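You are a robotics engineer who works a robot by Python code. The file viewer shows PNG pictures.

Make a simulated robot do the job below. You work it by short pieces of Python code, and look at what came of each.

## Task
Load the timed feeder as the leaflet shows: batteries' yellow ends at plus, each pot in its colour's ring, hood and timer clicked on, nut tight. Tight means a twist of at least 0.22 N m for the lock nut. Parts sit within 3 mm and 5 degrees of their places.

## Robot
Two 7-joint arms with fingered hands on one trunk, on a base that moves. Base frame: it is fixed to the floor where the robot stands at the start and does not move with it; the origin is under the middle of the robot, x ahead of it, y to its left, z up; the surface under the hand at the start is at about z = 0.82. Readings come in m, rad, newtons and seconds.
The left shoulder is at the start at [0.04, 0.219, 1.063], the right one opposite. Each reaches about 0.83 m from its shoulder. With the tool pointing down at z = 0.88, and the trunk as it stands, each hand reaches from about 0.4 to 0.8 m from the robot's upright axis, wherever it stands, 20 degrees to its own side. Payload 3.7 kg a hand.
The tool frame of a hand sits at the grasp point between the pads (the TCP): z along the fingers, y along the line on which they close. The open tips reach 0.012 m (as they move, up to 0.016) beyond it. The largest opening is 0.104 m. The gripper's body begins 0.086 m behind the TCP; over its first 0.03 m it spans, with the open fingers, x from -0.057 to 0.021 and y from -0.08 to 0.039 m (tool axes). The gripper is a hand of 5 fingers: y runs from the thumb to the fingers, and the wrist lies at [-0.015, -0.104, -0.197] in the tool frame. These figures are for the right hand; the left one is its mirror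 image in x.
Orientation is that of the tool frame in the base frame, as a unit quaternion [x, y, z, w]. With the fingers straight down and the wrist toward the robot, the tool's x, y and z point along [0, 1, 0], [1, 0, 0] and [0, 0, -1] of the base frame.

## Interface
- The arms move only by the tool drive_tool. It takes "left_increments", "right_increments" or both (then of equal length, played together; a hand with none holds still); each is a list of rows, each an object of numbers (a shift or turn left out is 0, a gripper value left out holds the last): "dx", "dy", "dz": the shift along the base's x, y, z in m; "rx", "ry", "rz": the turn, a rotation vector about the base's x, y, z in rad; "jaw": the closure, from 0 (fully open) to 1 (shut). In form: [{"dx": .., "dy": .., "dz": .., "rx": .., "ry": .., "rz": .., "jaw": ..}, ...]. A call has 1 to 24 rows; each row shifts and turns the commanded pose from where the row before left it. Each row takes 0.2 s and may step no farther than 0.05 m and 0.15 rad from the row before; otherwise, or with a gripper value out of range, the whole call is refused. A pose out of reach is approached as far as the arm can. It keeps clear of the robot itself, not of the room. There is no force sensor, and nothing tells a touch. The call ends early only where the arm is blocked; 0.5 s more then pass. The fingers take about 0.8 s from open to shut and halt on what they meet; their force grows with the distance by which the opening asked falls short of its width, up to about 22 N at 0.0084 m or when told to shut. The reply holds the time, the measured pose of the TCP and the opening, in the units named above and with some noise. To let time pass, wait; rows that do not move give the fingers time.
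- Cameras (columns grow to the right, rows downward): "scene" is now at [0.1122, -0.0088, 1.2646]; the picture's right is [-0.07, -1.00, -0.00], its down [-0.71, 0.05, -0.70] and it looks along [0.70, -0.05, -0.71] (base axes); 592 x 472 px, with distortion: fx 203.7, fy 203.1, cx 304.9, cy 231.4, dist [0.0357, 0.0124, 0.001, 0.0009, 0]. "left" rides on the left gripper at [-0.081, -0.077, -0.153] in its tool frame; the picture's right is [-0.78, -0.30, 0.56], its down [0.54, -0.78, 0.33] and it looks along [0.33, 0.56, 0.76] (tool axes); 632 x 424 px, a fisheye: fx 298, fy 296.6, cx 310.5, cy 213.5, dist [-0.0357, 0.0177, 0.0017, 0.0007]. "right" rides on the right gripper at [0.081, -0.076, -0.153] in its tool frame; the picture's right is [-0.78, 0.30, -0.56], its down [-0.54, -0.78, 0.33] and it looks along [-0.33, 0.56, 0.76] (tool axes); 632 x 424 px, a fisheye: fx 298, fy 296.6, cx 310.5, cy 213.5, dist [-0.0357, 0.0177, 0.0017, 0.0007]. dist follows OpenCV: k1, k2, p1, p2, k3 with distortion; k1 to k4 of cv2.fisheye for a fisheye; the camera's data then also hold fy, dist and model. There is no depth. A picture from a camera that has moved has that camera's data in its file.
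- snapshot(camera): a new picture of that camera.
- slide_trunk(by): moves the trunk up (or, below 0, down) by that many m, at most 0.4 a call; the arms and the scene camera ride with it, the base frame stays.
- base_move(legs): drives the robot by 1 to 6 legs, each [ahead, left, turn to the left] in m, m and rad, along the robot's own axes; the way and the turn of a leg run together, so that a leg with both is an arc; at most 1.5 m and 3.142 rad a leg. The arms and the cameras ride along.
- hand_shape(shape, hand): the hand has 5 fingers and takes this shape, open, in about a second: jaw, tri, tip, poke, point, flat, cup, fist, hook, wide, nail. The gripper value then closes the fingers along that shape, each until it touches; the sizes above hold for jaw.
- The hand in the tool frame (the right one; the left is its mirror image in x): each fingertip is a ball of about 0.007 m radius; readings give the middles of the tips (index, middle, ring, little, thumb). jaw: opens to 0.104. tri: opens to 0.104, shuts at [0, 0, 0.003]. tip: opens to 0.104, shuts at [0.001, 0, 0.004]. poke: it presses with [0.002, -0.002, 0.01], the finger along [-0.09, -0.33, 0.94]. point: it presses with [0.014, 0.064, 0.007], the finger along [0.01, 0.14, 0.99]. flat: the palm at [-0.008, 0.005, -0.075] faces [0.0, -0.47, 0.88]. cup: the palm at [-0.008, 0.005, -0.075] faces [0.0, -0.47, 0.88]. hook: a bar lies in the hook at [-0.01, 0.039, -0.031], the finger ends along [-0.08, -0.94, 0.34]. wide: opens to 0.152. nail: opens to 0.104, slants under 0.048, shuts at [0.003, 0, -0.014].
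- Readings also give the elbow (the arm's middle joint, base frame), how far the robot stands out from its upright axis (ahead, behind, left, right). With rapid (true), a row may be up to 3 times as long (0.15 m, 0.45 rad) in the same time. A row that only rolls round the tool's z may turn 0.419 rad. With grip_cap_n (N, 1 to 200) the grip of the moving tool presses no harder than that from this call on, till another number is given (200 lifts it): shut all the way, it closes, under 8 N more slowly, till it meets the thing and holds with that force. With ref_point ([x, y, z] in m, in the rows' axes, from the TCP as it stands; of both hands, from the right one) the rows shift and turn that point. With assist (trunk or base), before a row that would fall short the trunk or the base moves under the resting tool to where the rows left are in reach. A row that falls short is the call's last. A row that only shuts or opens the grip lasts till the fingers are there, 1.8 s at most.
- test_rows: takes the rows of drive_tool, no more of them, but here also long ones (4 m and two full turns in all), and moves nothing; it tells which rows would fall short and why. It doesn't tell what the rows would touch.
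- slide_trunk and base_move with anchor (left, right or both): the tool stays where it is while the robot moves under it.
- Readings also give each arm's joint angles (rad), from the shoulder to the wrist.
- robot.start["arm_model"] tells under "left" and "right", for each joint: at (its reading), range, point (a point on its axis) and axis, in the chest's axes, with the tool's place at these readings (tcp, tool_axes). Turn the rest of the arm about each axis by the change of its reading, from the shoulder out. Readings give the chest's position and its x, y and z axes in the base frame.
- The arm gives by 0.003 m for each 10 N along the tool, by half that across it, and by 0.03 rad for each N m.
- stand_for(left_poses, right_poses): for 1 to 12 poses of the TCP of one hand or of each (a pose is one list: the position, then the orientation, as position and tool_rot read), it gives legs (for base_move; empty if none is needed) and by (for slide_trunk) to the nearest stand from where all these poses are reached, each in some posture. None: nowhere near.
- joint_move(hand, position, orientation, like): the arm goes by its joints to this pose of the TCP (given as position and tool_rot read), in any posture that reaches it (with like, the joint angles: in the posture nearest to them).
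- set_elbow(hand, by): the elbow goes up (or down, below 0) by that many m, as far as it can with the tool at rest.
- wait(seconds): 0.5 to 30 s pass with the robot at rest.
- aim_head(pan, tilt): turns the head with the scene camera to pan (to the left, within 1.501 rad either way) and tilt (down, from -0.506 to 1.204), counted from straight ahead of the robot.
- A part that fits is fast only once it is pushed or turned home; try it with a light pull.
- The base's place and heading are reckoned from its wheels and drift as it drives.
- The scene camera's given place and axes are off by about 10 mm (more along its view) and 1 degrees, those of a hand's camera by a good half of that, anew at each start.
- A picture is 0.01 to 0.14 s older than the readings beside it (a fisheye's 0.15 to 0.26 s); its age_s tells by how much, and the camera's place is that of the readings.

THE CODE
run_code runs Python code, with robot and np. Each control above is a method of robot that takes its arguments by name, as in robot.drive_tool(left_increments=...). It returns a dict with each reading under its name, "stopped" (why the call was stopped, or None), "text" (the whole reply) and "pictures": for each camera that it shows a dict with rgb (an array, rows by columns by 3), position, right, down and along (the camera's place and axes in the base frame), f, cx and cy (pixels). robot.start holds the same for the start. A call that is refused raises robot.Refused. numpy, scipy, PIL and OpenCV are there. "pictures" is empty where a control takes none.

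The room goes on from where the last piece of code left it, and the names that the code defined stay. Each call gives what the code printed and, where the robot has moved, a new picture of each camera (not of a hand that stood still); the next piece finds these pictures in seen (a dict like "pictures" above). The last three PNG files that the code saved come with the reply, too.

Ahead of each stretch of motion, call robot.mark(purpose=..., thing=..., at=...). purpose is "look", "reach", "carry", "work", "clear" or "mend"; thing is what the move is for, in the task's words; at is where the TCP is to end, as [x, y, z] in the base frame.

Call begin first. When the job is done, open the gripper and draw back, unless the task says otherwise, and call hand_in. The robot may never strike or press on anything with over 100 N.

Request:
begin()

```text
The code runs in /workdir/runs/start0.
t: 0.0
left_position: [0.4258, -0.0303, 1.1184]
left_tool_rot: [0.707, 0.708, -0.001, 0.0]
left_opening: 0.1036
left_shape: jaw
left_fingertips: [[-0.006, 0.0581, 0.0027], [0.0111, 0.0591, 0.0041], [0.0291, 0.0597, 0.0002], [0.0429, 0.0567, -0.0186], [0.0002, -0.0591, 0.0015]]
left_joint angles: [1.998, 0.176, -1.196, 1.649, 1.372, -1.916, 1.4]
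left_elbow: [0.3245, 0.2555, 1.203]
right_position: [0.3617, -0.448, 1.1047]
right_tool_rot: [0.706, 0.708, 0.001, -0.001]
right_opening: 0.1034
right_shape: jaw
right_fingertips: [[0.0063, 0.0577, 0.0027], [-0.011, 0.0583, 0.0042], [-0.0278, 0.0588, -0.0002], [-0.0429, 0.0572, -0.0196], [-0.0002, -0.0593, 0.0024]]
right_joint angles: [0.45, 1.782, 0.229, 1.829, 1.777, -1.546, 0.298]
right_elbow: [0.0285, -0.5299, 1.1358]
trunk travel left (down, up): [-0.3, 0.171]
robot x, y, heading: [-0.004, -0.0002, -0.001]
stands out: [0.501, 0.399, 0.318, 0.597]
chest position: [0.001, -0.0014, 1.0616]
chest axes: [[1.0, 0.0, -0.0007], [0.0, 1.0, 0.0021], [0.0007, -0.0021, 1.0]]
head pan, tilt: [-0.066, 0.794]
at 0 s; pictures: scene, right, left
```

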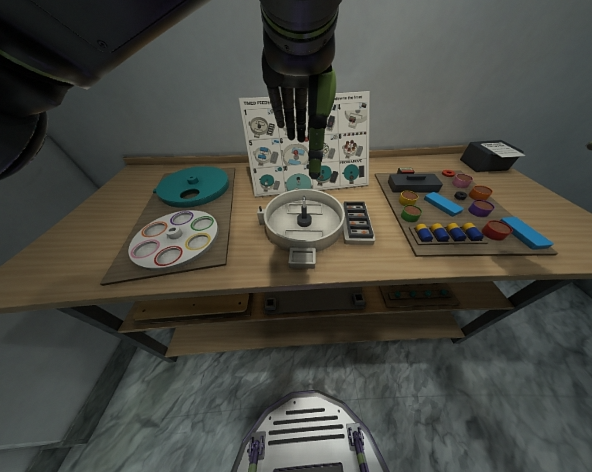

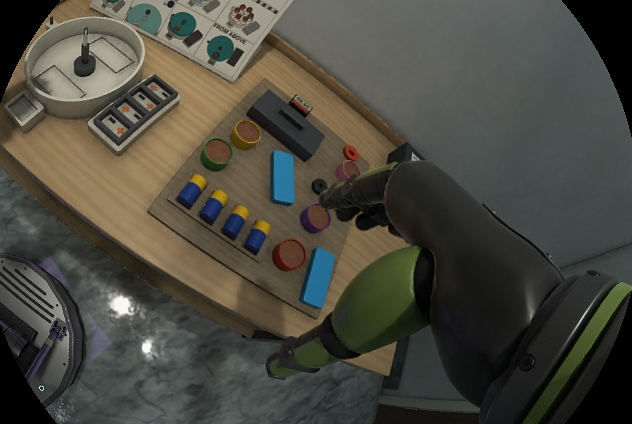

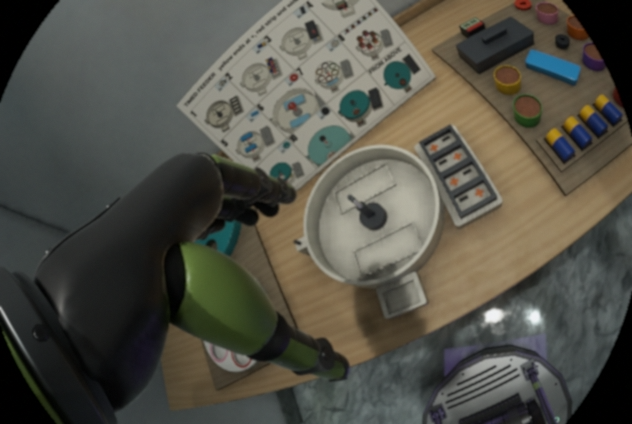

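```python
import cv2, numpy as np, json
from PIL import Image
S=robot.start
print(S.keys())
P=S['pictures']
for k in P:
    print(k,{a:b for a,b in P[k].items() if a!='rgb'})
print(S['arm_model'])
def crop(p,box,sc,name):
    im=p['rgb'] if isinstance(p,dict) else p
    x0,y0,x1,y1=box
    c=im[y0:y1,x0:x1]
    c=cv2.resize(c,None,fx=sc,fy=sc,interpolation=cv2.INTER_CUBIC)
    Image.fromarray(c).save(name)
crop(P['scene'],(220,80,400,280),6,'a.png')
crop(P['left'],(170,0,450,200),5,'b.png')
crop(P['right'],(0,0,400,330),3.5,'c.png')
```

```text
dict_keys(['stopped', 'text', 't', 'left_position', 'left_tool_rot', 'left_opening', 'left_shape', 'left_fingertips', 'left_joint angles', 'left_elbow', 'right_position', 'right_tool_rot', 'right_opening', 'right_shape', 'right_fingertips', 'right_joint angles', 'right_elbow', 'trunk travel left (down, up)', 'robot x, y, heading', 'stands out', 'chest position', 'chest axes', 'head pan, tilt', 'pictures', 'arm_model'])
scene {'position': array([ 0.1122, -0.0088,  1.2646]), 'right': array([-0.0665, -0.9978, -0.0021]), 'down': array([-0.7124,  0.0489, -0.7001]), 'along': array([ 0.6986, -0.0451, -0.7141]), 'f': 203.7, 'cx': 304.9, 'cy': 231.4, 'fy': 203.1, 'dist': array([0.0357, 0.0124, 0.001 , 0.0009, 0.    ]), 'model': 'radial', 'age_s': 0.074}
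right {'position': array([ 0.2853, -0.3666,  1.2579]), 'right': array([ 0.297 , -0.7771,  0.5548]), 'down': array([-0.7771, -0.5344, -0.3325]), 'along': array([ 0.5549, -0.3324, -0.7626]), 'f': 298.0, 'cx': 310.5, 'cy': 213.5, 'fy': 296.6, 'dist': array([-0.0357,  0.0177,  0.0017,  0.0007]), 'model': 'fisheye', 'age_s': 0.226}
left {'position': array([ 0.3494, -0.1109,  1.2713]), 'right': array([-0.2965, -0.7756, -0.5573]), 'down': array([-0.7777,  0.5347, -0.3305]), 'along': array([ 0.5544,  0.3355, -0.7616]), 'f': 298.0, 'cx': 310.5, 'cy': 213.5, 'fy': 296.6, 'dist': array([-0.0357,  0.0177,  0.0017,  0.0007]), 'model': 'fisheye', 'age_s': 0.232}
{'left': {'at': [1.99893, 0.17558, -1.1952, 1.64916, 1.372, -1.91585, 1.39993], 'range': [[-1.15192, 2.96706], [-0.40143, 2.56563], [-2.56563, 2.56563], [0.03491, 2.51327], [-2.86234, 2.86234], [-2.00713, 2.00713], [-3.00197, 3.00197]], 'point': [[0.0392, 0.1529, 0.0003], [0.0392, 0.2214, 0.0001], [0.1245, 0.2381, 0.0391], [0.3232, 0.2587, 0.138], [0.334, 0.174, 0.1814], [0.3191, -0.0103, 0.255], [0.3522, -0.0105, 0.2111]], 'axis': [[0.0, -1.0, 0.0021], [-0.4159, 0.0019, 0.9094], [-0.8955, -0.1755, -0.4091], [0.4451, -0.3629, -0.8187], [0.0748, 0.9261, -0.3698], [-0.7868, -0.173, -0.5924], [-0.6018, 0.0023, 0.7986]], 'slides': [False, False, False, False, False, False, False], 'tcp': [0.4236, -0.026, 0.0579], 'tool_axes': [[-0.001, 1.0, -0.0037], [1.0, 0.001, 0.0], [0.0, -0.0037, -1.0]]}, 'right': {'at': [0.4496, 1.78128, 0.22899, 1.82876, 1.77692, -1.54584, 0.29915], 'range': [[-1.15192, 2.96706], [-0.40143, 2.56563], [-2.56563, 2.56563], [0.03491, 2.51327], [-2.86234, 2.86234], [-2.00713, 2.00713], [-3.00197, 3.00197]], 'point': [[0.0392, -0.1484, 0.0009], [0.0392, -0.2169, 0.0011], [0.0306, -0.3099, 0.0192], [0.026, -0.526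, 0.0739], [0.1011, -0.5168, 0.1327], [0.2559, -0.4578, 0.2431], [0.289, -0.4579, 0.1992]], 'axis': [[0.0, -1.0, 0.0021], [-0.9003, -0.0009, -0.4352], [-0.0909, -0.9775, 0.1902], [-0.6189, 0.2051, 0.7582], [0.7775, 0.2966, 0.5545], [0.2354, -0.955, 0.1806], [0.6023, -0.0025, -0.7982]], 'slides': [False, False, False, False, False, False, False], 'tcp': [0.3605, -0.4434, 0.0459], 'tool_axes': [[-0.0002, 1.0, -0.0032], [1.0, 0.0002, 0.0006], [0.0006, -0.0032, -1.0]]}}
at 0 s; pictures: a.png, b.png, c.png
```

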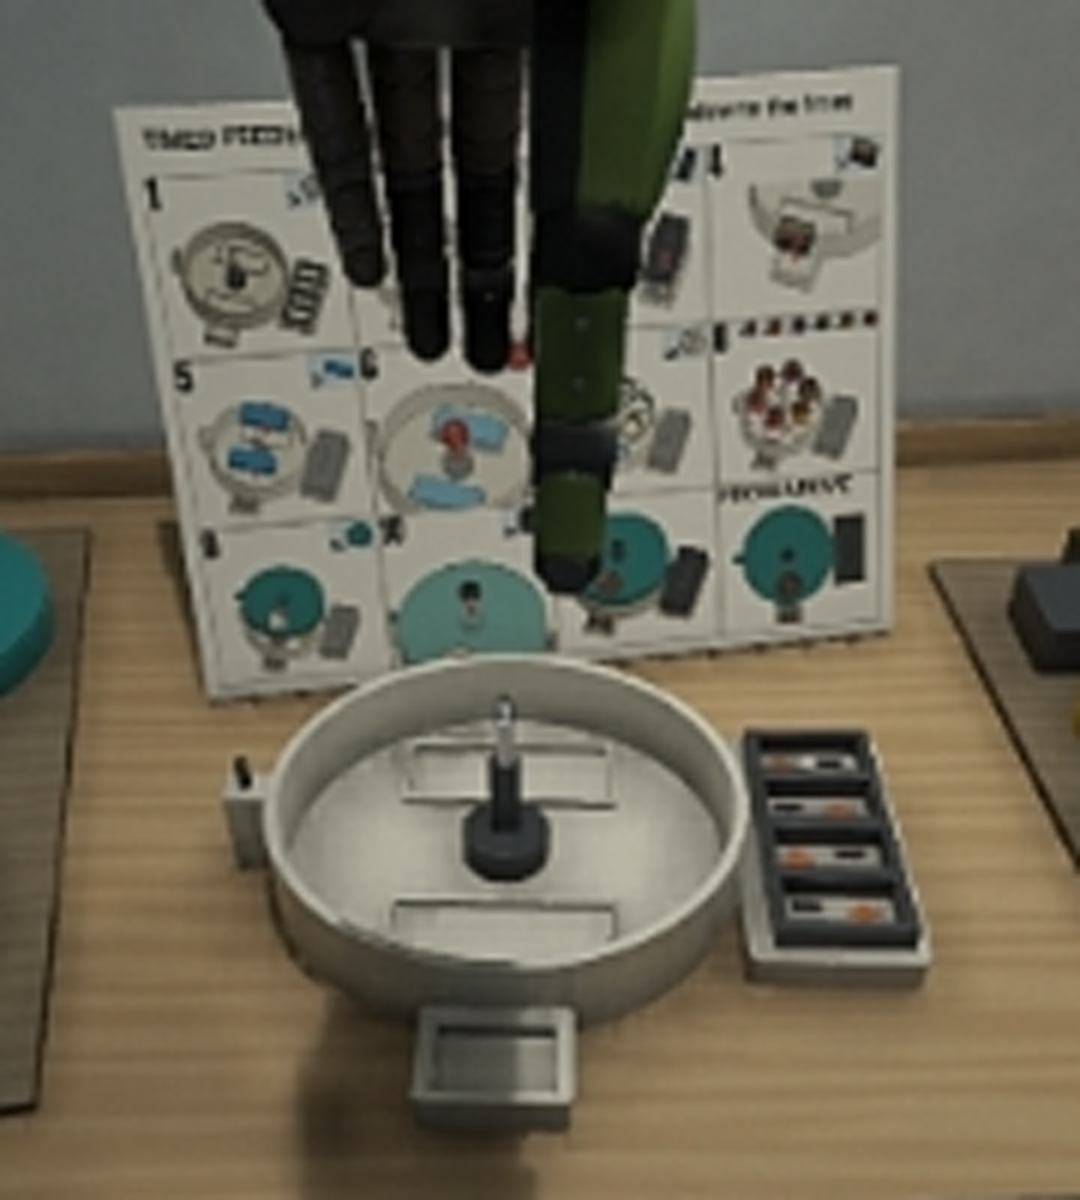

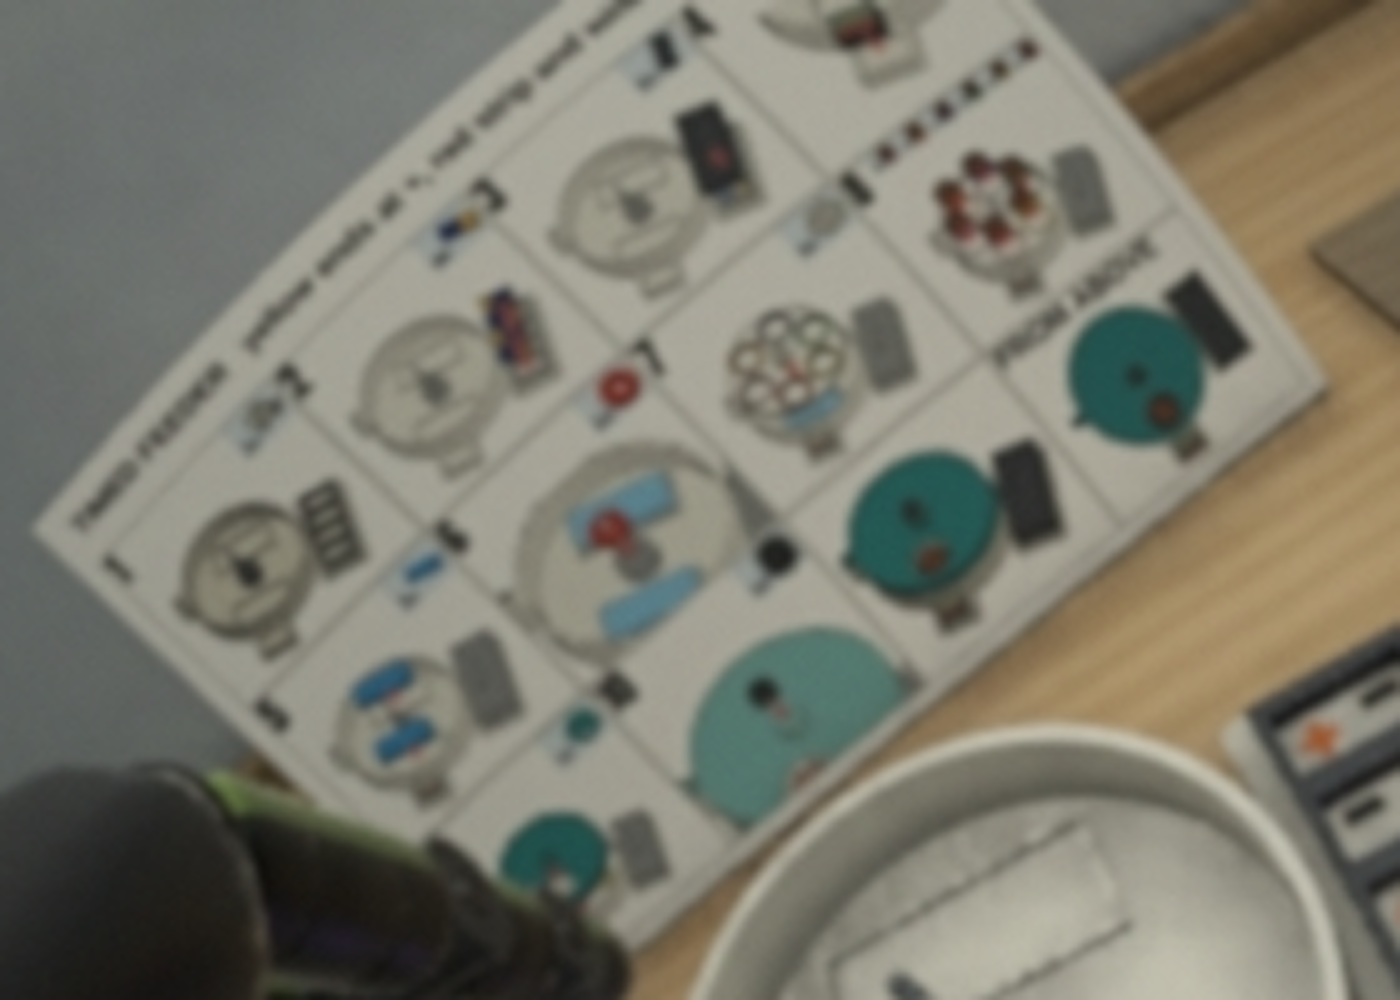

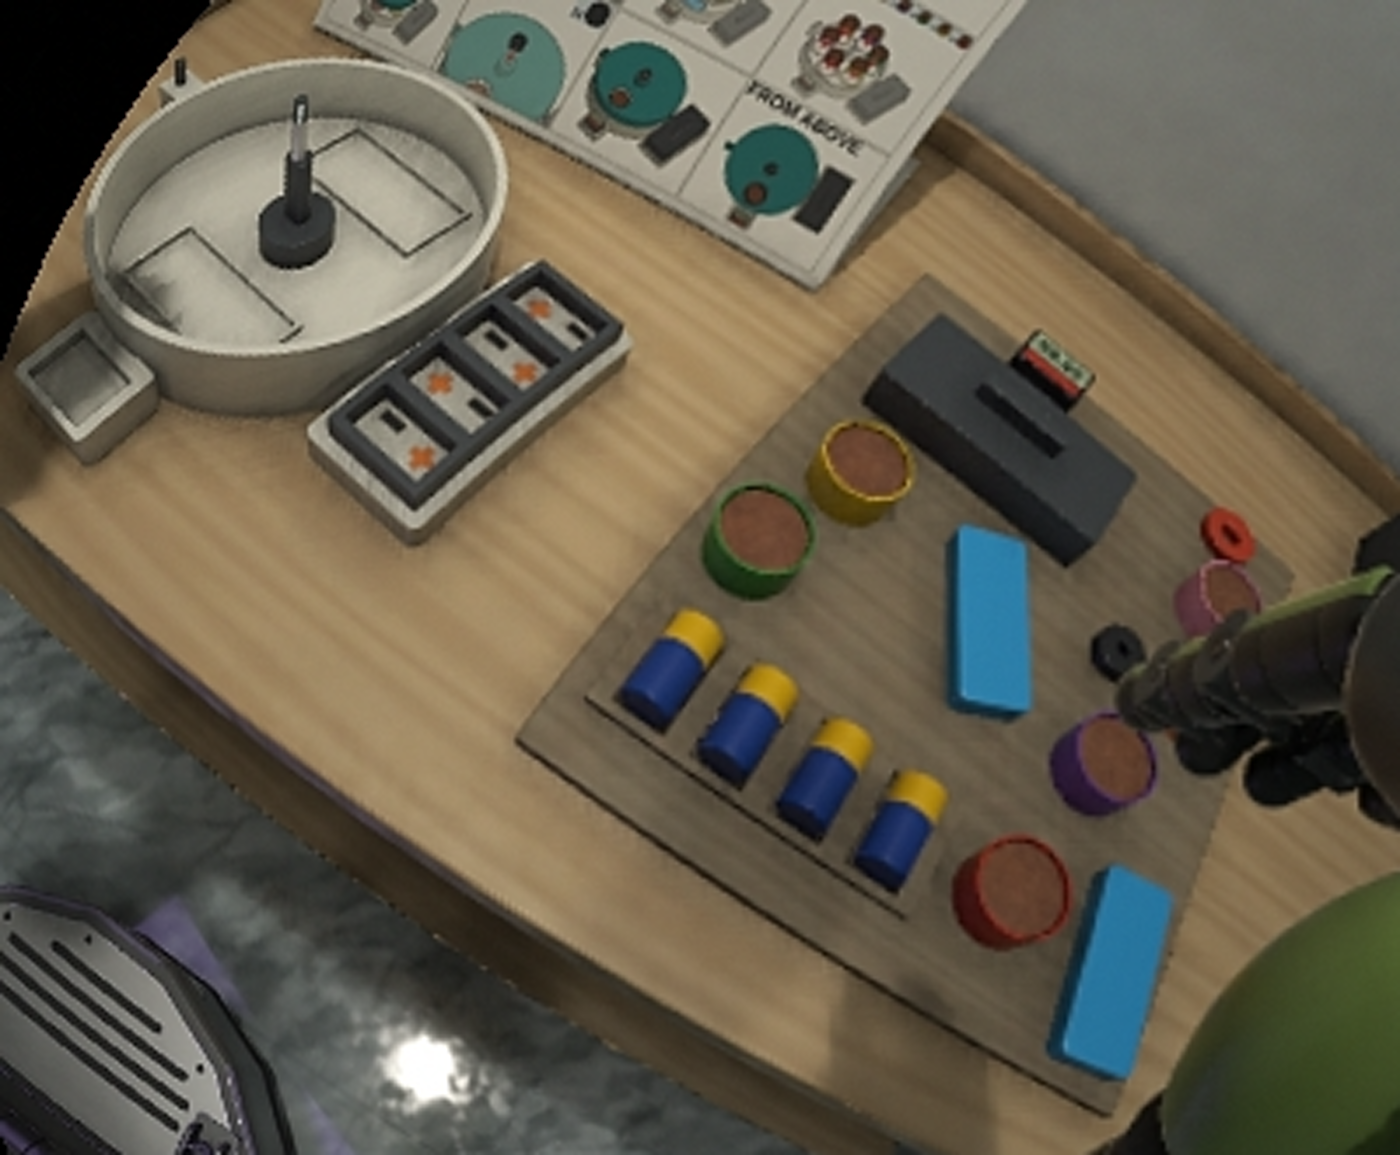

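```python
crop(P['scene'],(90,150,260,300),7,'a.png')
crop(P['scene'],(365,130,570,270),7,'b.png')
crop(P['left'],(280,0,632,330),4,'c.png')
```

```text
at 0 s; pictures: a.png, b.png, c.png
```

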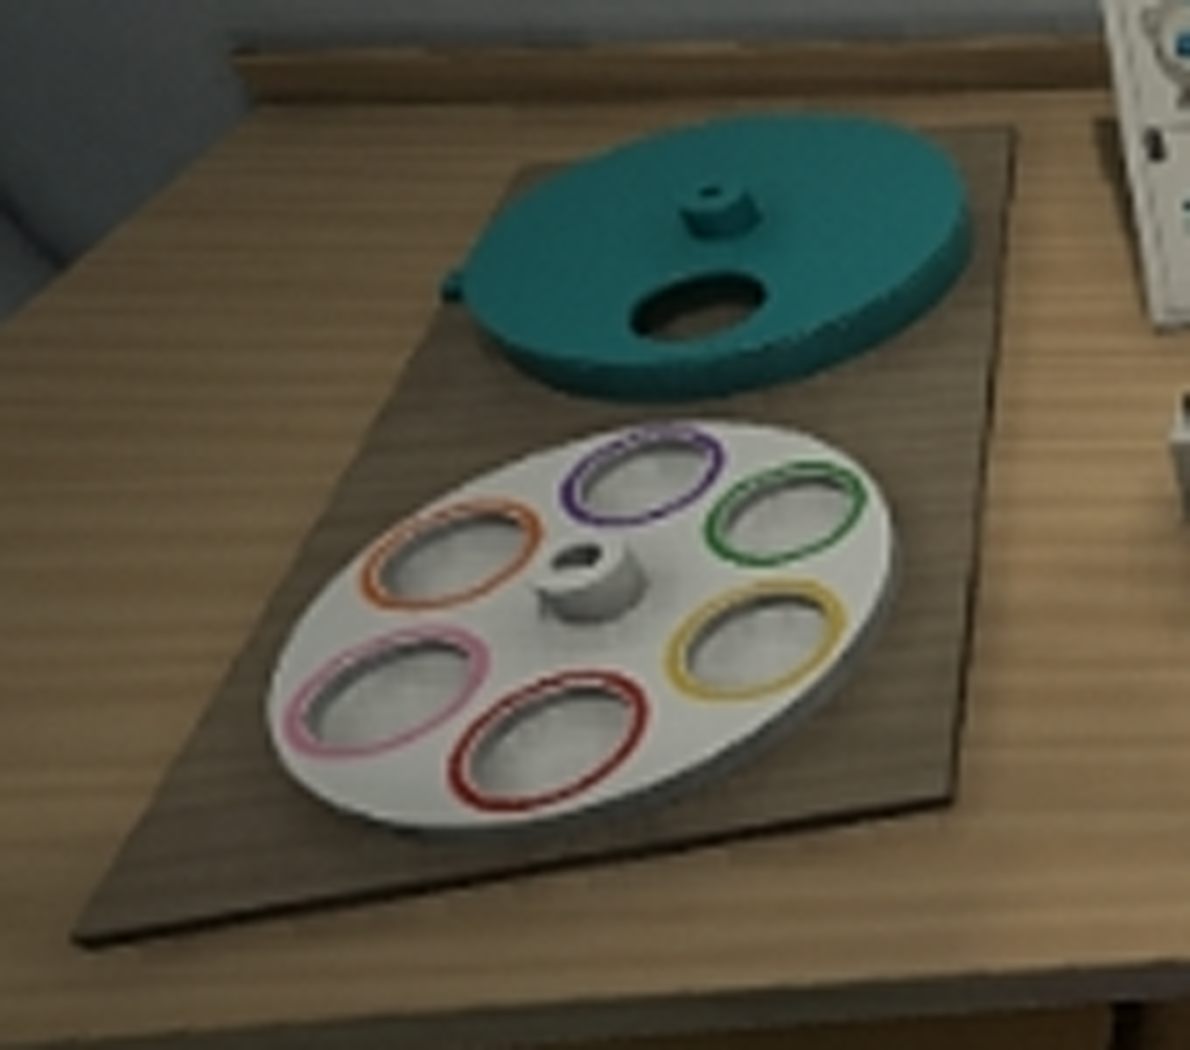

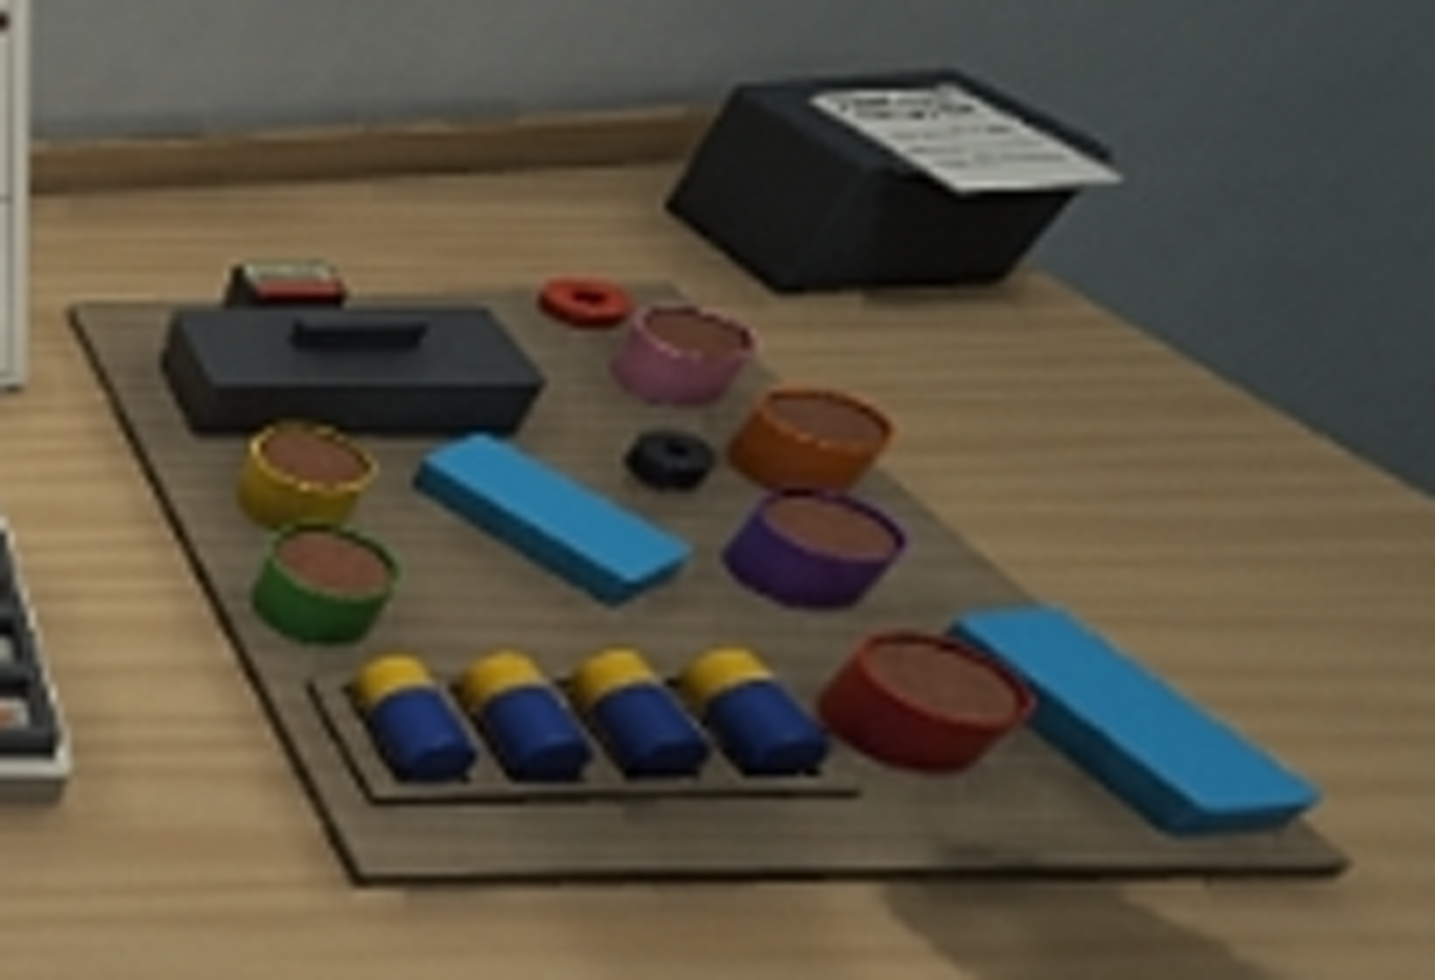

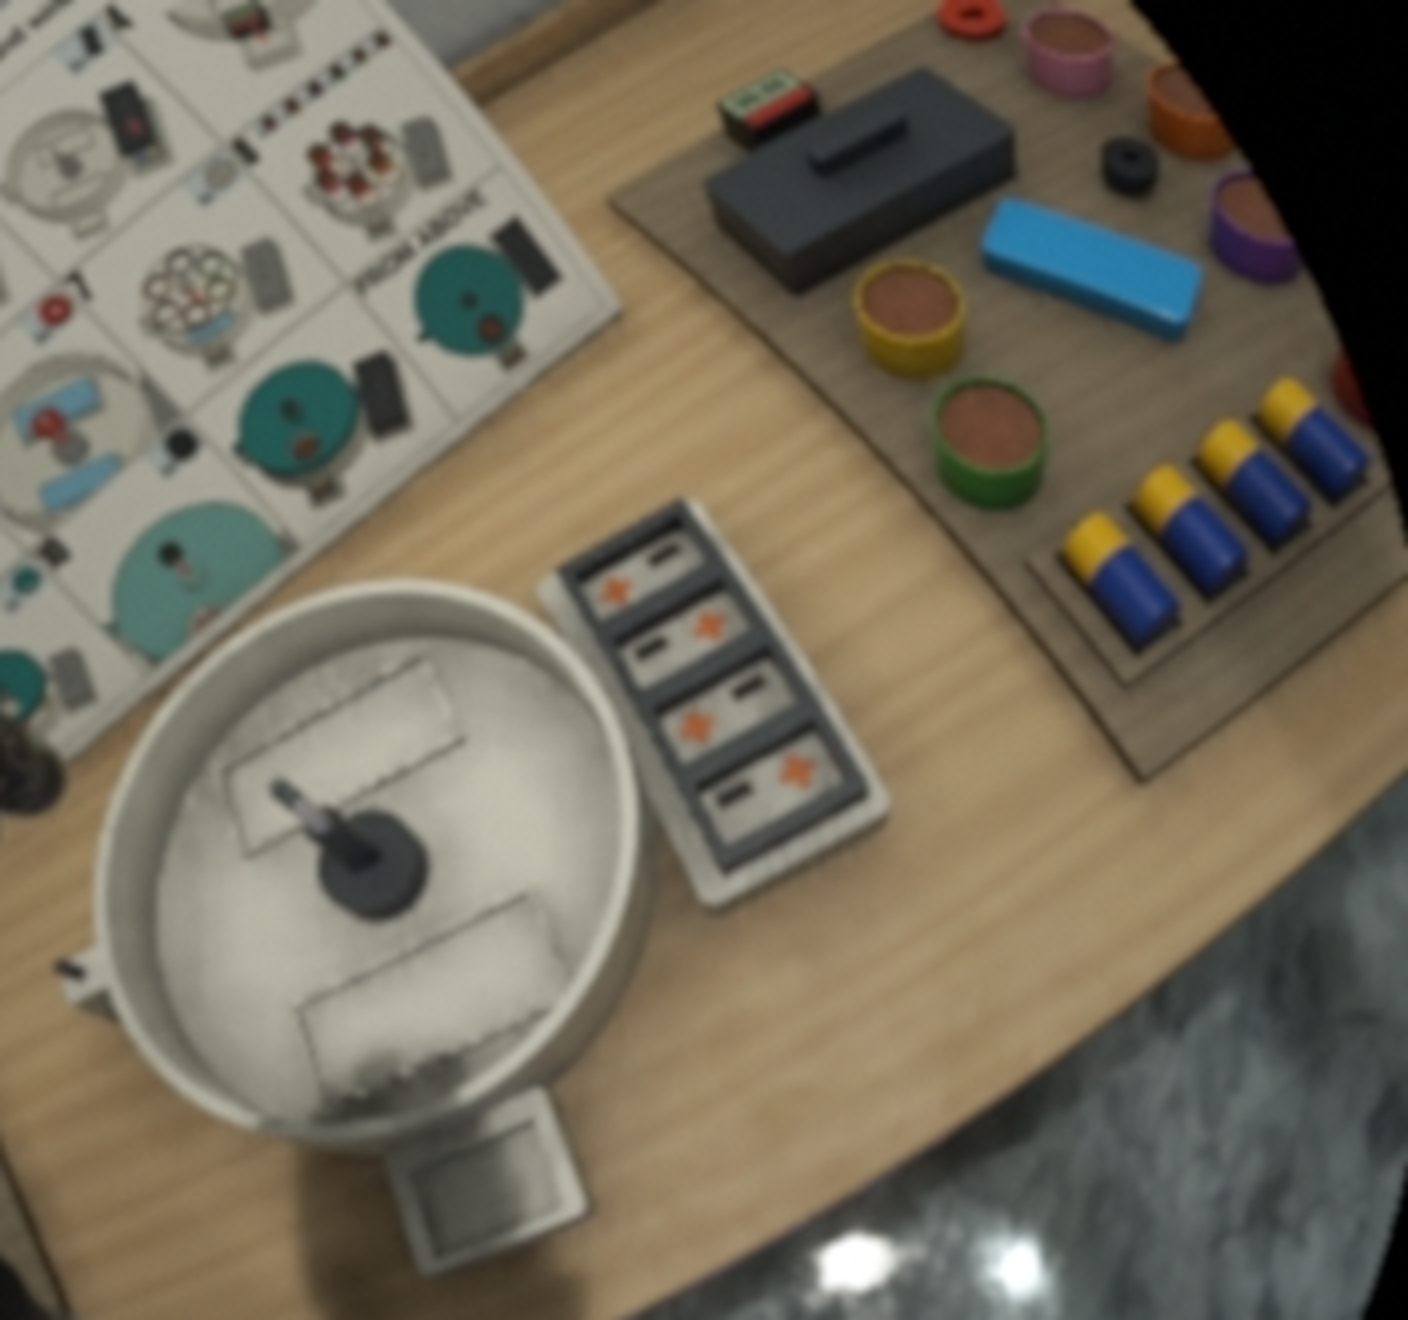

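```python
lib = r'''
import cv2, numpy as np, pickle, os
from PIL import Image
from scipy.spatial.transform import Rotation as Rot
from scipy.optimize import least_squares
def camR(p): return np.array([p['right'],p['down'],p['along']],float)   # world->cam
def proj(p,X):
    X=np.asarray(X,float); sh=X.shape[:-1]; X=X.reshape(-1,3)
    c=(X-p['position'])@camR(p).T
    d=p['dist']
    if p['model']=='fisheye':
        r=np.hypot(c[:,0],c[:,1])+1e-12; th=np.arctan2(r,c[:,2])
        td=th*(1+d[0]*th**2+d[1]*th**4+d[2]*th**6+d[3]*th**8)
        u=c[:,0]/r*td; v=c[:,1]/r*td
    else:
        x=c[:,0]/c[:,2]; y=c[:,1]/c[:,2]; r2=x*x+y*y
        k=1+d[0]*r2+d[1]*r2**2+d[4]*r2**3
        u=x*k+2*d[2]*x*y+d[3]*(r2+2*x*x); v=y*k+d[2]*(r2+2*y*y)+2*d[3]*x*y
    return np.stack([p['f']*u+p['cx'],p['fy']*v+p['cy']],-1).reshape(sh+(2,))
def ray(p,uv):
    uv=np.asarray(uv,float); sh=uv.shape[:-1]; uv=uv.reshape(-1,2)
    u=(uv[:,0]-p['cx'])/p['f']; v=(uv[:,1]-p['cy'])/p['fy']; d=p['dist']
    if p['model']=='fisheye':
        td=np.hypot(u,v)+1e-12; th=td.copy()
        for i in range(20): th=td/(1+d[0]*th**2+d[1]*th**4+d[2]*th**6+d[3]*th**8)
        c=np.stack([u/td*np.sin(th),v/td*np.sin(th),np.cos(th)],-1)
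    else:
        x=u.copy(); y=v.copy()
        for i in range(60):
            r2=x*x+y*y; k=1+d[0]*r2+d[1]*r2**2+d[4]*r2**3
            x=(u-2*d[2]*x*y-d[3]*(r2+2*x*x))/k; y=(v-d[2]*(r2+2*y*y)-2*d[3]*x*y)/k
        c=np.stack([x,y,np.ones_like(x)],-1); c/=np.linalg.norm(c,axis=1)[:,None]
    return (c@camR(p)).reshape(sh+(3,))
def onz(p,uv,z):
    r=ray(p,uv); t=(z-p['position'][2])/r[...,2]
    return p['position']+r*t[...,None]
def tri(obs):
    A=np.zeros((3,3)); b=np.zeros(3)
    for p,uv in obs:
        r=ray(p,uv); M=np.eye(3)-np.outer(r,r); A+=M; b+=M@p['position']
    X=np.linalg.solve(A,b)
    return X,[np.round(proj(p,X)-np.array(uv),1) for p,uv in obs]
def save(im,name): Image.fromarray(np.clip(im,0,255).astype(np.uint8)).save(name)
def crop(p,box,sc,name=None,grid=0,gain=1,gamma=1):
    im=p['rgb'] if isinstance(p,dict) else p
    x0,y0,x1,y1=box
    W=int((x1-x0)*sc);H=int((y1-y0)*sc)
    # output px (i,j) <-> source coords x0+i/sc
    mx,my=np.meshgrid(x0+np.arange(W)/sc,y0+np.arange(H)/sc)
    c=cv2.remap(im.astype(np.float32),mx.astype(np.float32),my.astype(np.float32),cv2.INTER_CUBIC)
    c=np.clip(255*(np.clip(c*gain,0,255)/255)**gamma,0,255).astype(np.uint8).copy()
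    if grid:
        for x in range(int(np.ceil(x0/grid))*grid,int(x1),grid):
            i=int((x-x0)*sc); cv2.line(c,(i,0),(i,8),(255,255,0),1); cv2.putText(c,str(x),(i+2,20),0,0.4,(255,255,0),1)
        for y in range(int(np.ceil(y0/grid))*grid,int(y1),grid):
            j=int((y-y0)*sc); cv2.line(c,(0,j),(8,j),(255,255,0),1); cv2.putText(c,str(y),(10,j+4),0,0.4,(255,255,0),1)
    if name: save(c,name)
    return c
def ortho(p,xr,yr,z,res=0.0005,name=None,grid=0.05,gain=1,gamma=1):
    # up = +x, left = +y ; px (i,j): y=yr[1]-i*res, x=xr[1]-j*res
    xs=np.arange(xr[1],xr[0],-res); ys=np.arange(yr[1],yr[0],-res)
    Y,X=np.meshgrid(ys,xs)
    uv=proj(p,np.stack([X,Y,np.full_like(X,z)],-1)).astype(np.float32)
    c=cv2.remap(p['rgb'].astype(np.float32),uv[...,0],uv[...,1],cv2.INTER_CUBIC)
    c=np.clip(255*(np.clip(c*gain,0,255)/255)**gamma,0,255).astype(np.uint8).copy()
    if grid:
        for x in np.arange(np.ceil(xr[0]/grid)*grid,xr[1],grid):
            j=int(round((xr[1]-x)/res)); cv2.putText(c,'%.3f'%x,(2,j-2),0,0.4,(255,255,0),1)
            for y in np.arange(np.ceil(yr[0]/grid)*grid,yr[1],grid):
                i=int(round((yr[1]-y)/res)); cv2.drawMarker(c,(i,j),(255,255,0),cv2.MARKER_CROSS,7,1)
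        for y in np.arange(np.ceil(yr[0]/grid)*grid,yr[1],grid):
            i=int(round((yr[1]-y)/res)); cv2.putText(c,'%.3f'%y,(i+2,12),0,0.4,(255,255,0),1)
    if name: save(c,name)
    return c
'''
open('lib.py','w').write(lib); exec(lib)
r=robot.snapshot(camera='right')
print(r.keys()); print(r['text'])
ortho(P['scene'],(0.35,0.85),(-0.65,0.55),0.825,0.0008,'a.png')
ortho(P['right'],(0.35,0.85),(-0.65,0.15),0.825,0.0006,'b.png')
ortho(P['left'],(0.35,0.85),(-0.65,0.15),0.825,0.0006,'c.png')
```

```text
dict_keys(['stopped', 'text', 'taken', 'pictures'])
taken
at 0 s; pictures: a.png, b.png, c.png
```

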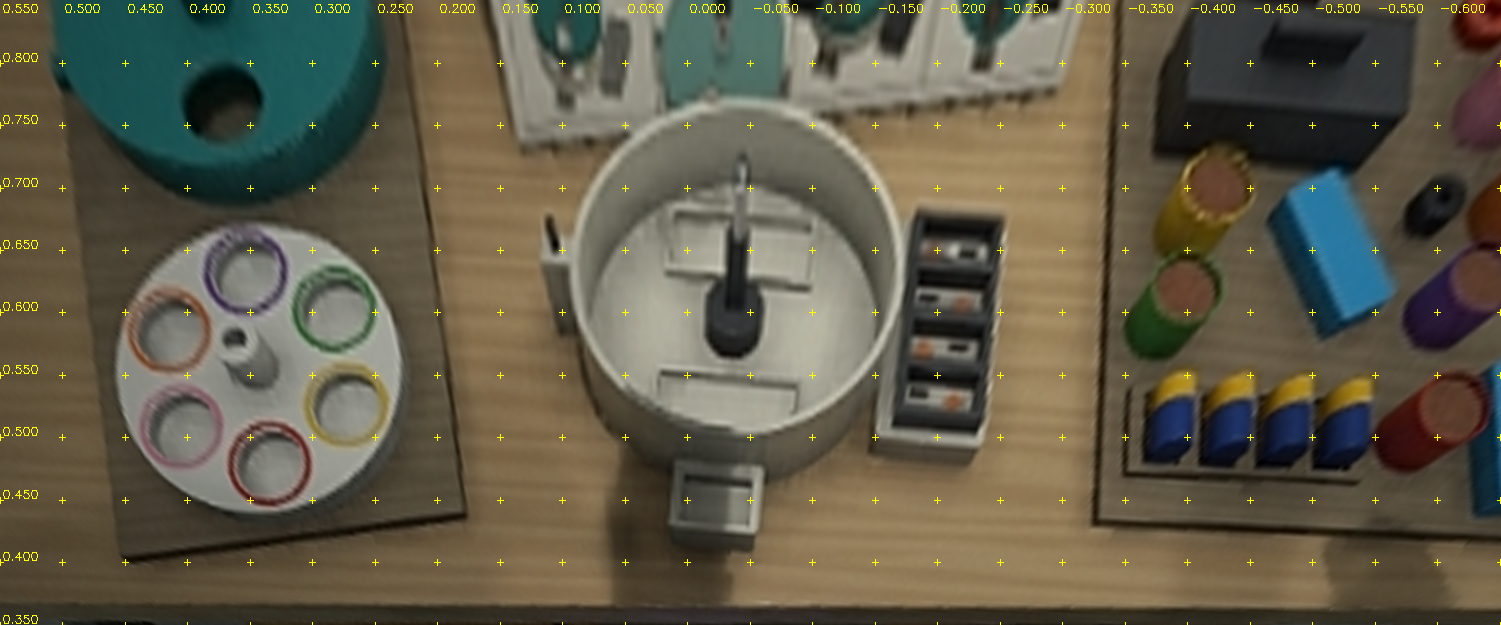

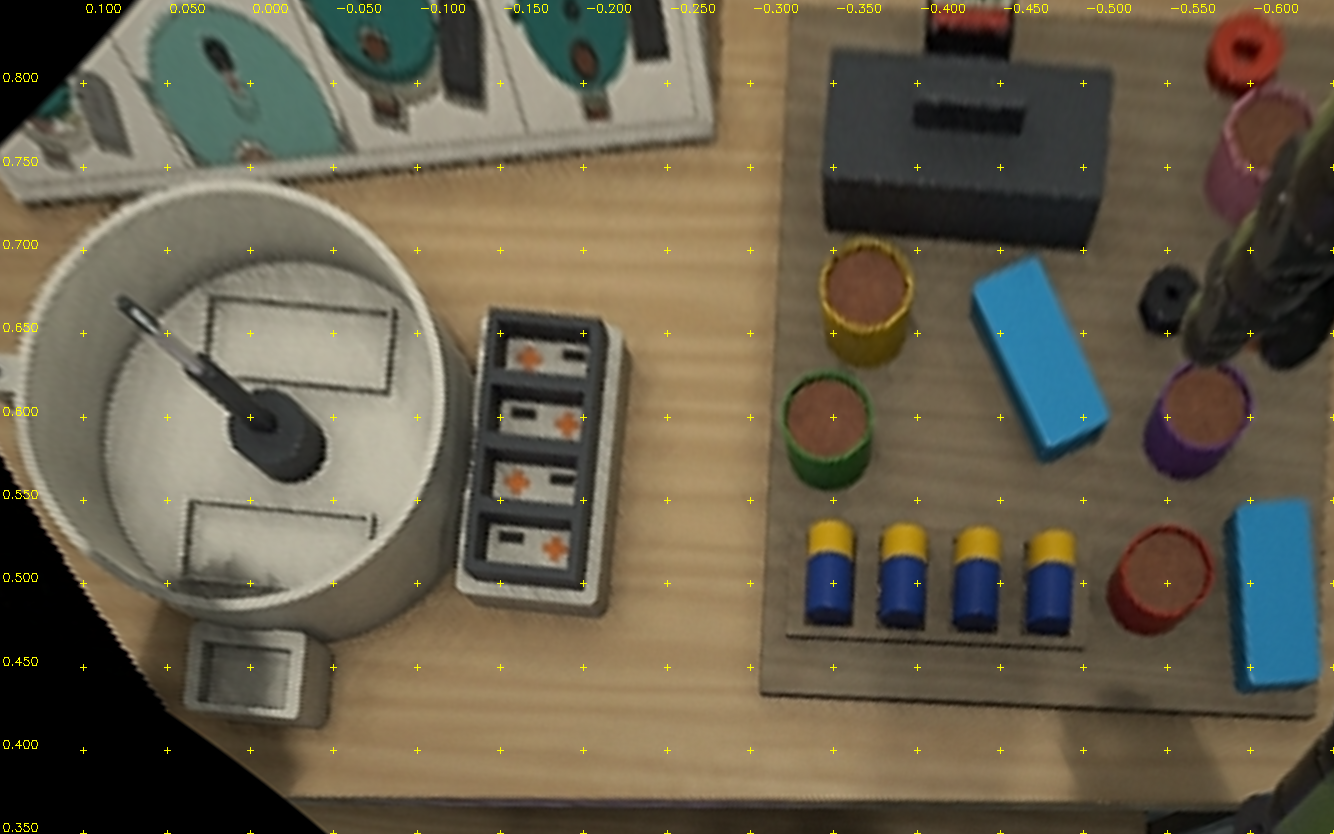

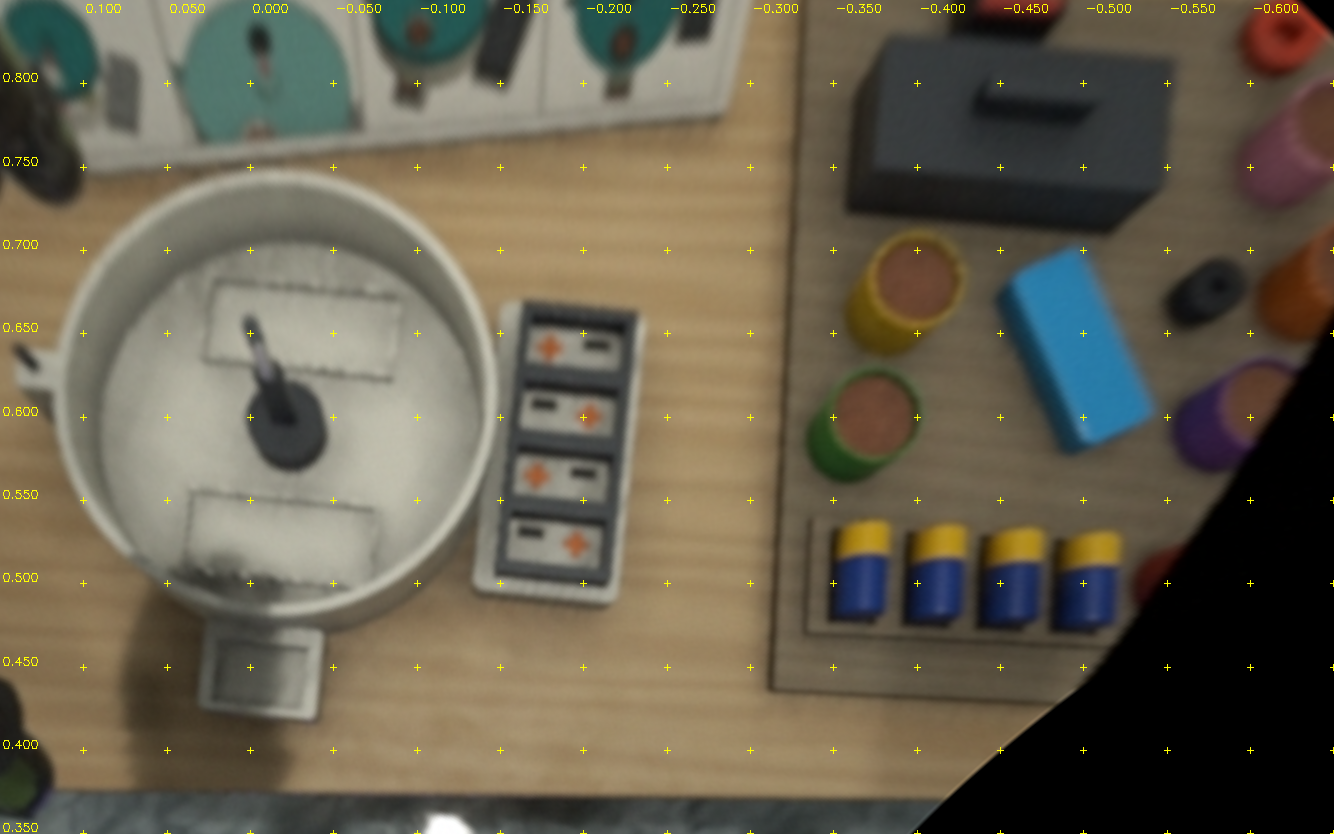

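```python
lib2 = r'''
VIEWS=globals().get('VIEWS',{})
def avg(cam,n=6):
    ps=[robot.snapshot(camera=cam)['pictures'][cam] for i in range(n)]
    p=dict(ps[-1]); p['rgb']=np.mean([q['rgb'].astype(np.float32) for q in ps],0)
    p['position']=np.mean([q['position'] for q in ps],0)
    Rm=Rot.from_matrix([camR(q) for q in ps]).mean().as_matrix()
    p['right'],p['down'],p['along']=Rm
    p['cam']=cam; p['pstd']=np.std([q['position'] for q in ps],0)
    return p
'''
exec(lib2)
import time
for c in ['scene','right','left']:
    t=time.time(); VIEWS['s0_'+c]=avg(c,10); print(c,VIEWS['s0_'+c]['pstd'],VIEWS['s0_'+c]['position'],time.time()-t)
crop(VIEWS['s0_scene'],(60,250,560,472),3,'a.png',grid=20,gamma=0.6)
crop(VIEWS['s0_right'],(0,200,320,424),4,'b.png',grid=20,gamma=0.6)
crop(VIEWS['s0_left'],(360,240,632,424),4,'c.png',grid=20,gamma=0.6)
```

```text
scene [0. 0. 0.] [ 0.1122 -0.0088  1.2646] 4.498563051223755
right [5.55111512e-17 0.00000000e+00 2.22044605e-16] [ 0.2853 -0.3666  1.2579] 4.793736696243286
left [5.55111512e-17 0.00000000e+00 0.00000000e+00] [ 0.3494 -0.1109  1.2713] 5.1741721630096436
at 0 s; pictures: a.png, b.png, c.png
```

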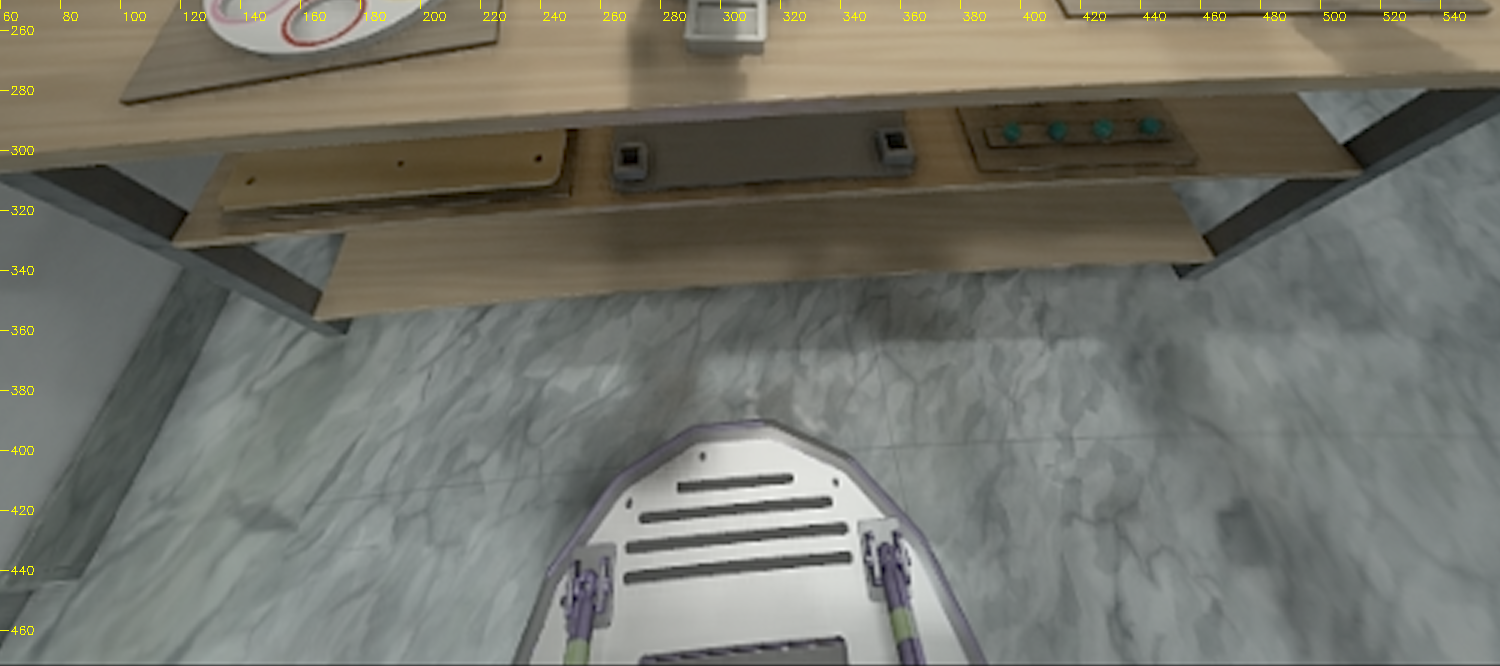

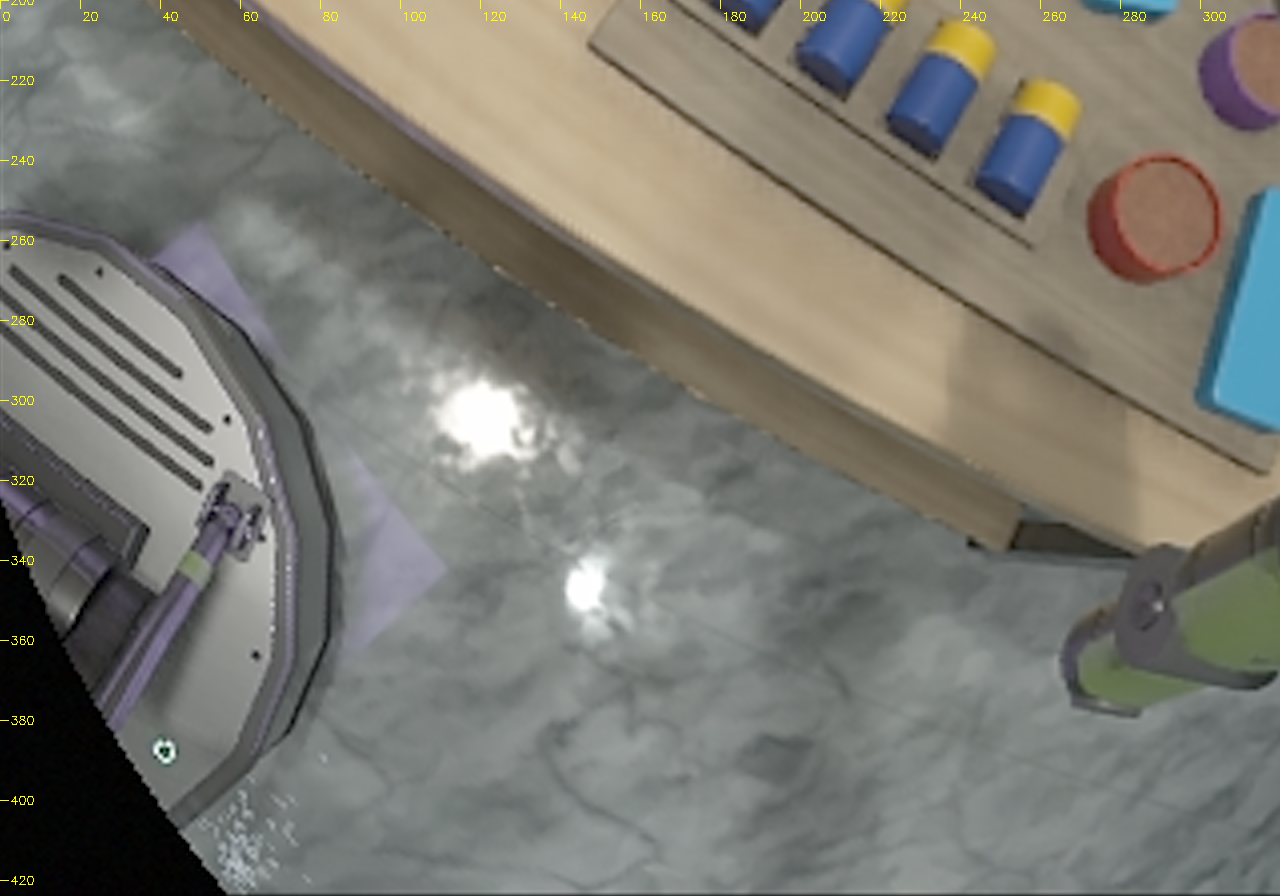

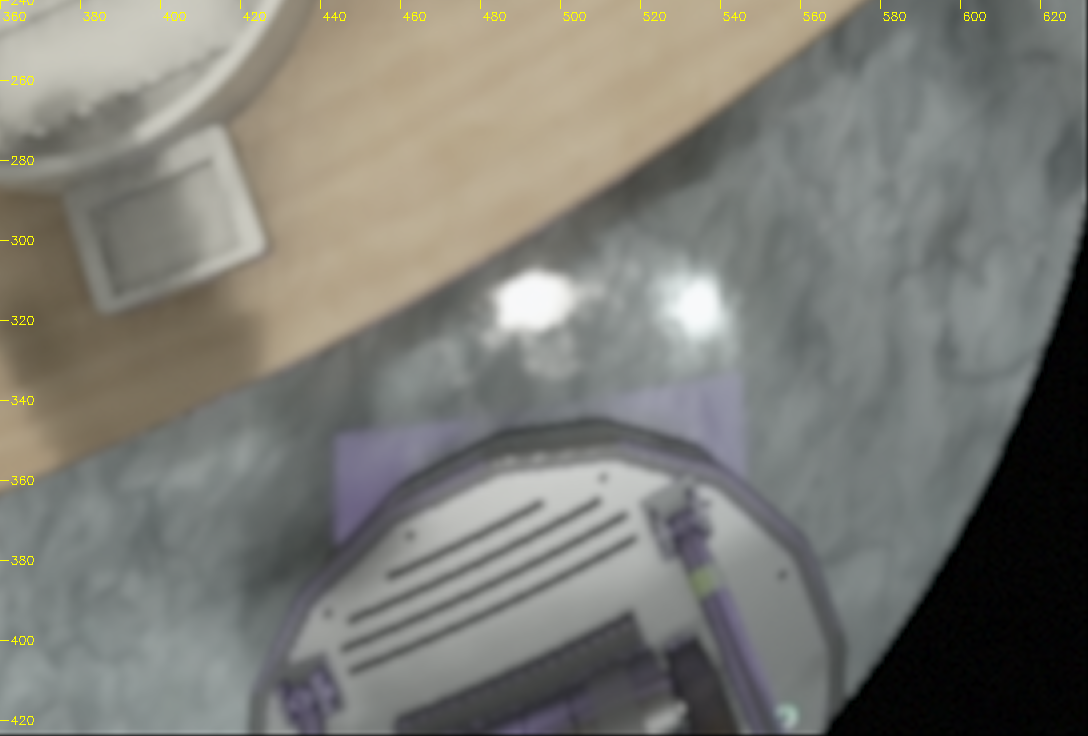

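```python
sc,ri,le=VIEWS['s0_scene'],VIEWS['s0_right'],VIEWS['s0_left']
print('screw',tri([(sc,(294,402)),(ri,(25,268)),(le,(462.3,374))]))
print('screw2',tri([(sc,(338.5,410.5)),(ri,(56.7,304.7)),(le,(510.7,359.3))]))
for z in (0.15,0.2,0.25,0.3): print(z,onz(sc,(310,390),z))
print('leg foot',onz(sc,(454,343),0),onz(sc,(174,361),0))
print('low shelf corner',tri([(sc,(464,336)),(ri,(252,337))]))
for z in (0.4,0.5,0.55): print('mid shelf',onz(sc,(512,309),z),onz(sc,(118,332),z))
def Q(yaw,tilt=0):
    R0=np.array([[0,1,0],[1,0,0],[0,0,-1]],float).T
    return (Rot.from_euler('z',yaw,degrees=True)*Rot.from_matrix(R0))
def pose(p,yaw): return list(p)+list(Q(yaw).as_quat())
rp=[pose((0.80,-0.425,0.84),0),pose((0.81,-0.59,0.83),0),pose((0.5,-0.35,0.84),0),pose((0.5,-0.35,0.84),90),pose((0.49,-0.6,0.84),90),pose((0.53,-0.17,0.85),0),pose((0.53,-0.17,0.85),90),pose((0.44,0.0,0.86),0),pose((0.58,-0.02,0.93),0),pose((0.58,-0.02,0.93),120)]
lp=[pose((0.77,0.36,0.86),0),pose((0.54,0.33,0.86),0),pose((0.58,-0.02,0.93),0)]
print(robot.stand_for(left_poses=lp,right_poses=rp))
```

```text
screw (array([0.21593409, 0.03663757, 0.2483987 ]), [array([-2.2, -2.4]), array([0.4, 0.8]), array([2.2, 0.7])])
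screw2 (array([ 0.18357759, -0.12543259,  0.25607379]), [array([-2.6, -3. ]), array([0.6, 1.1]), array([2., 1.])])
0.15 [ 0.25118067 -0.03716255  0.15      ]
0.2 [ 0.24494612 -0.03589023  0.2       ]
0.25 [ 0.23871156 -0.03461791  0.25      ]
0.3 [ 0.23247701 -0.03334559  0.3       ]
leg foot [ 0.43247708 -0.85024727  0.        ] [0.44509999 0.66040971 0.        ]
low shelf corner (array([ 0.42651737, -0.80295849,  0.164523  ]), [array([-1.7, -1.7]), array([0.1, 2. ])])
mid shelf [ 0.44859738 -0.89097916  0.4       ] [0.4609227  0.69865977 0.4       ]
mid shelf [ 0.40968952 -0.78894594  0.5       ] [0.42058929 0.61683468 0.5       ]
mid shelf [ 0.39023559 -0.73792934  0.55      ] [0.40042258 0.57592213 0.55      ]
{'stopped': None, 'text': 'legs: None\nby: None', 'legs': None, 'by': None, 'pictures': {}}
at 0 s; pictures: scene
```

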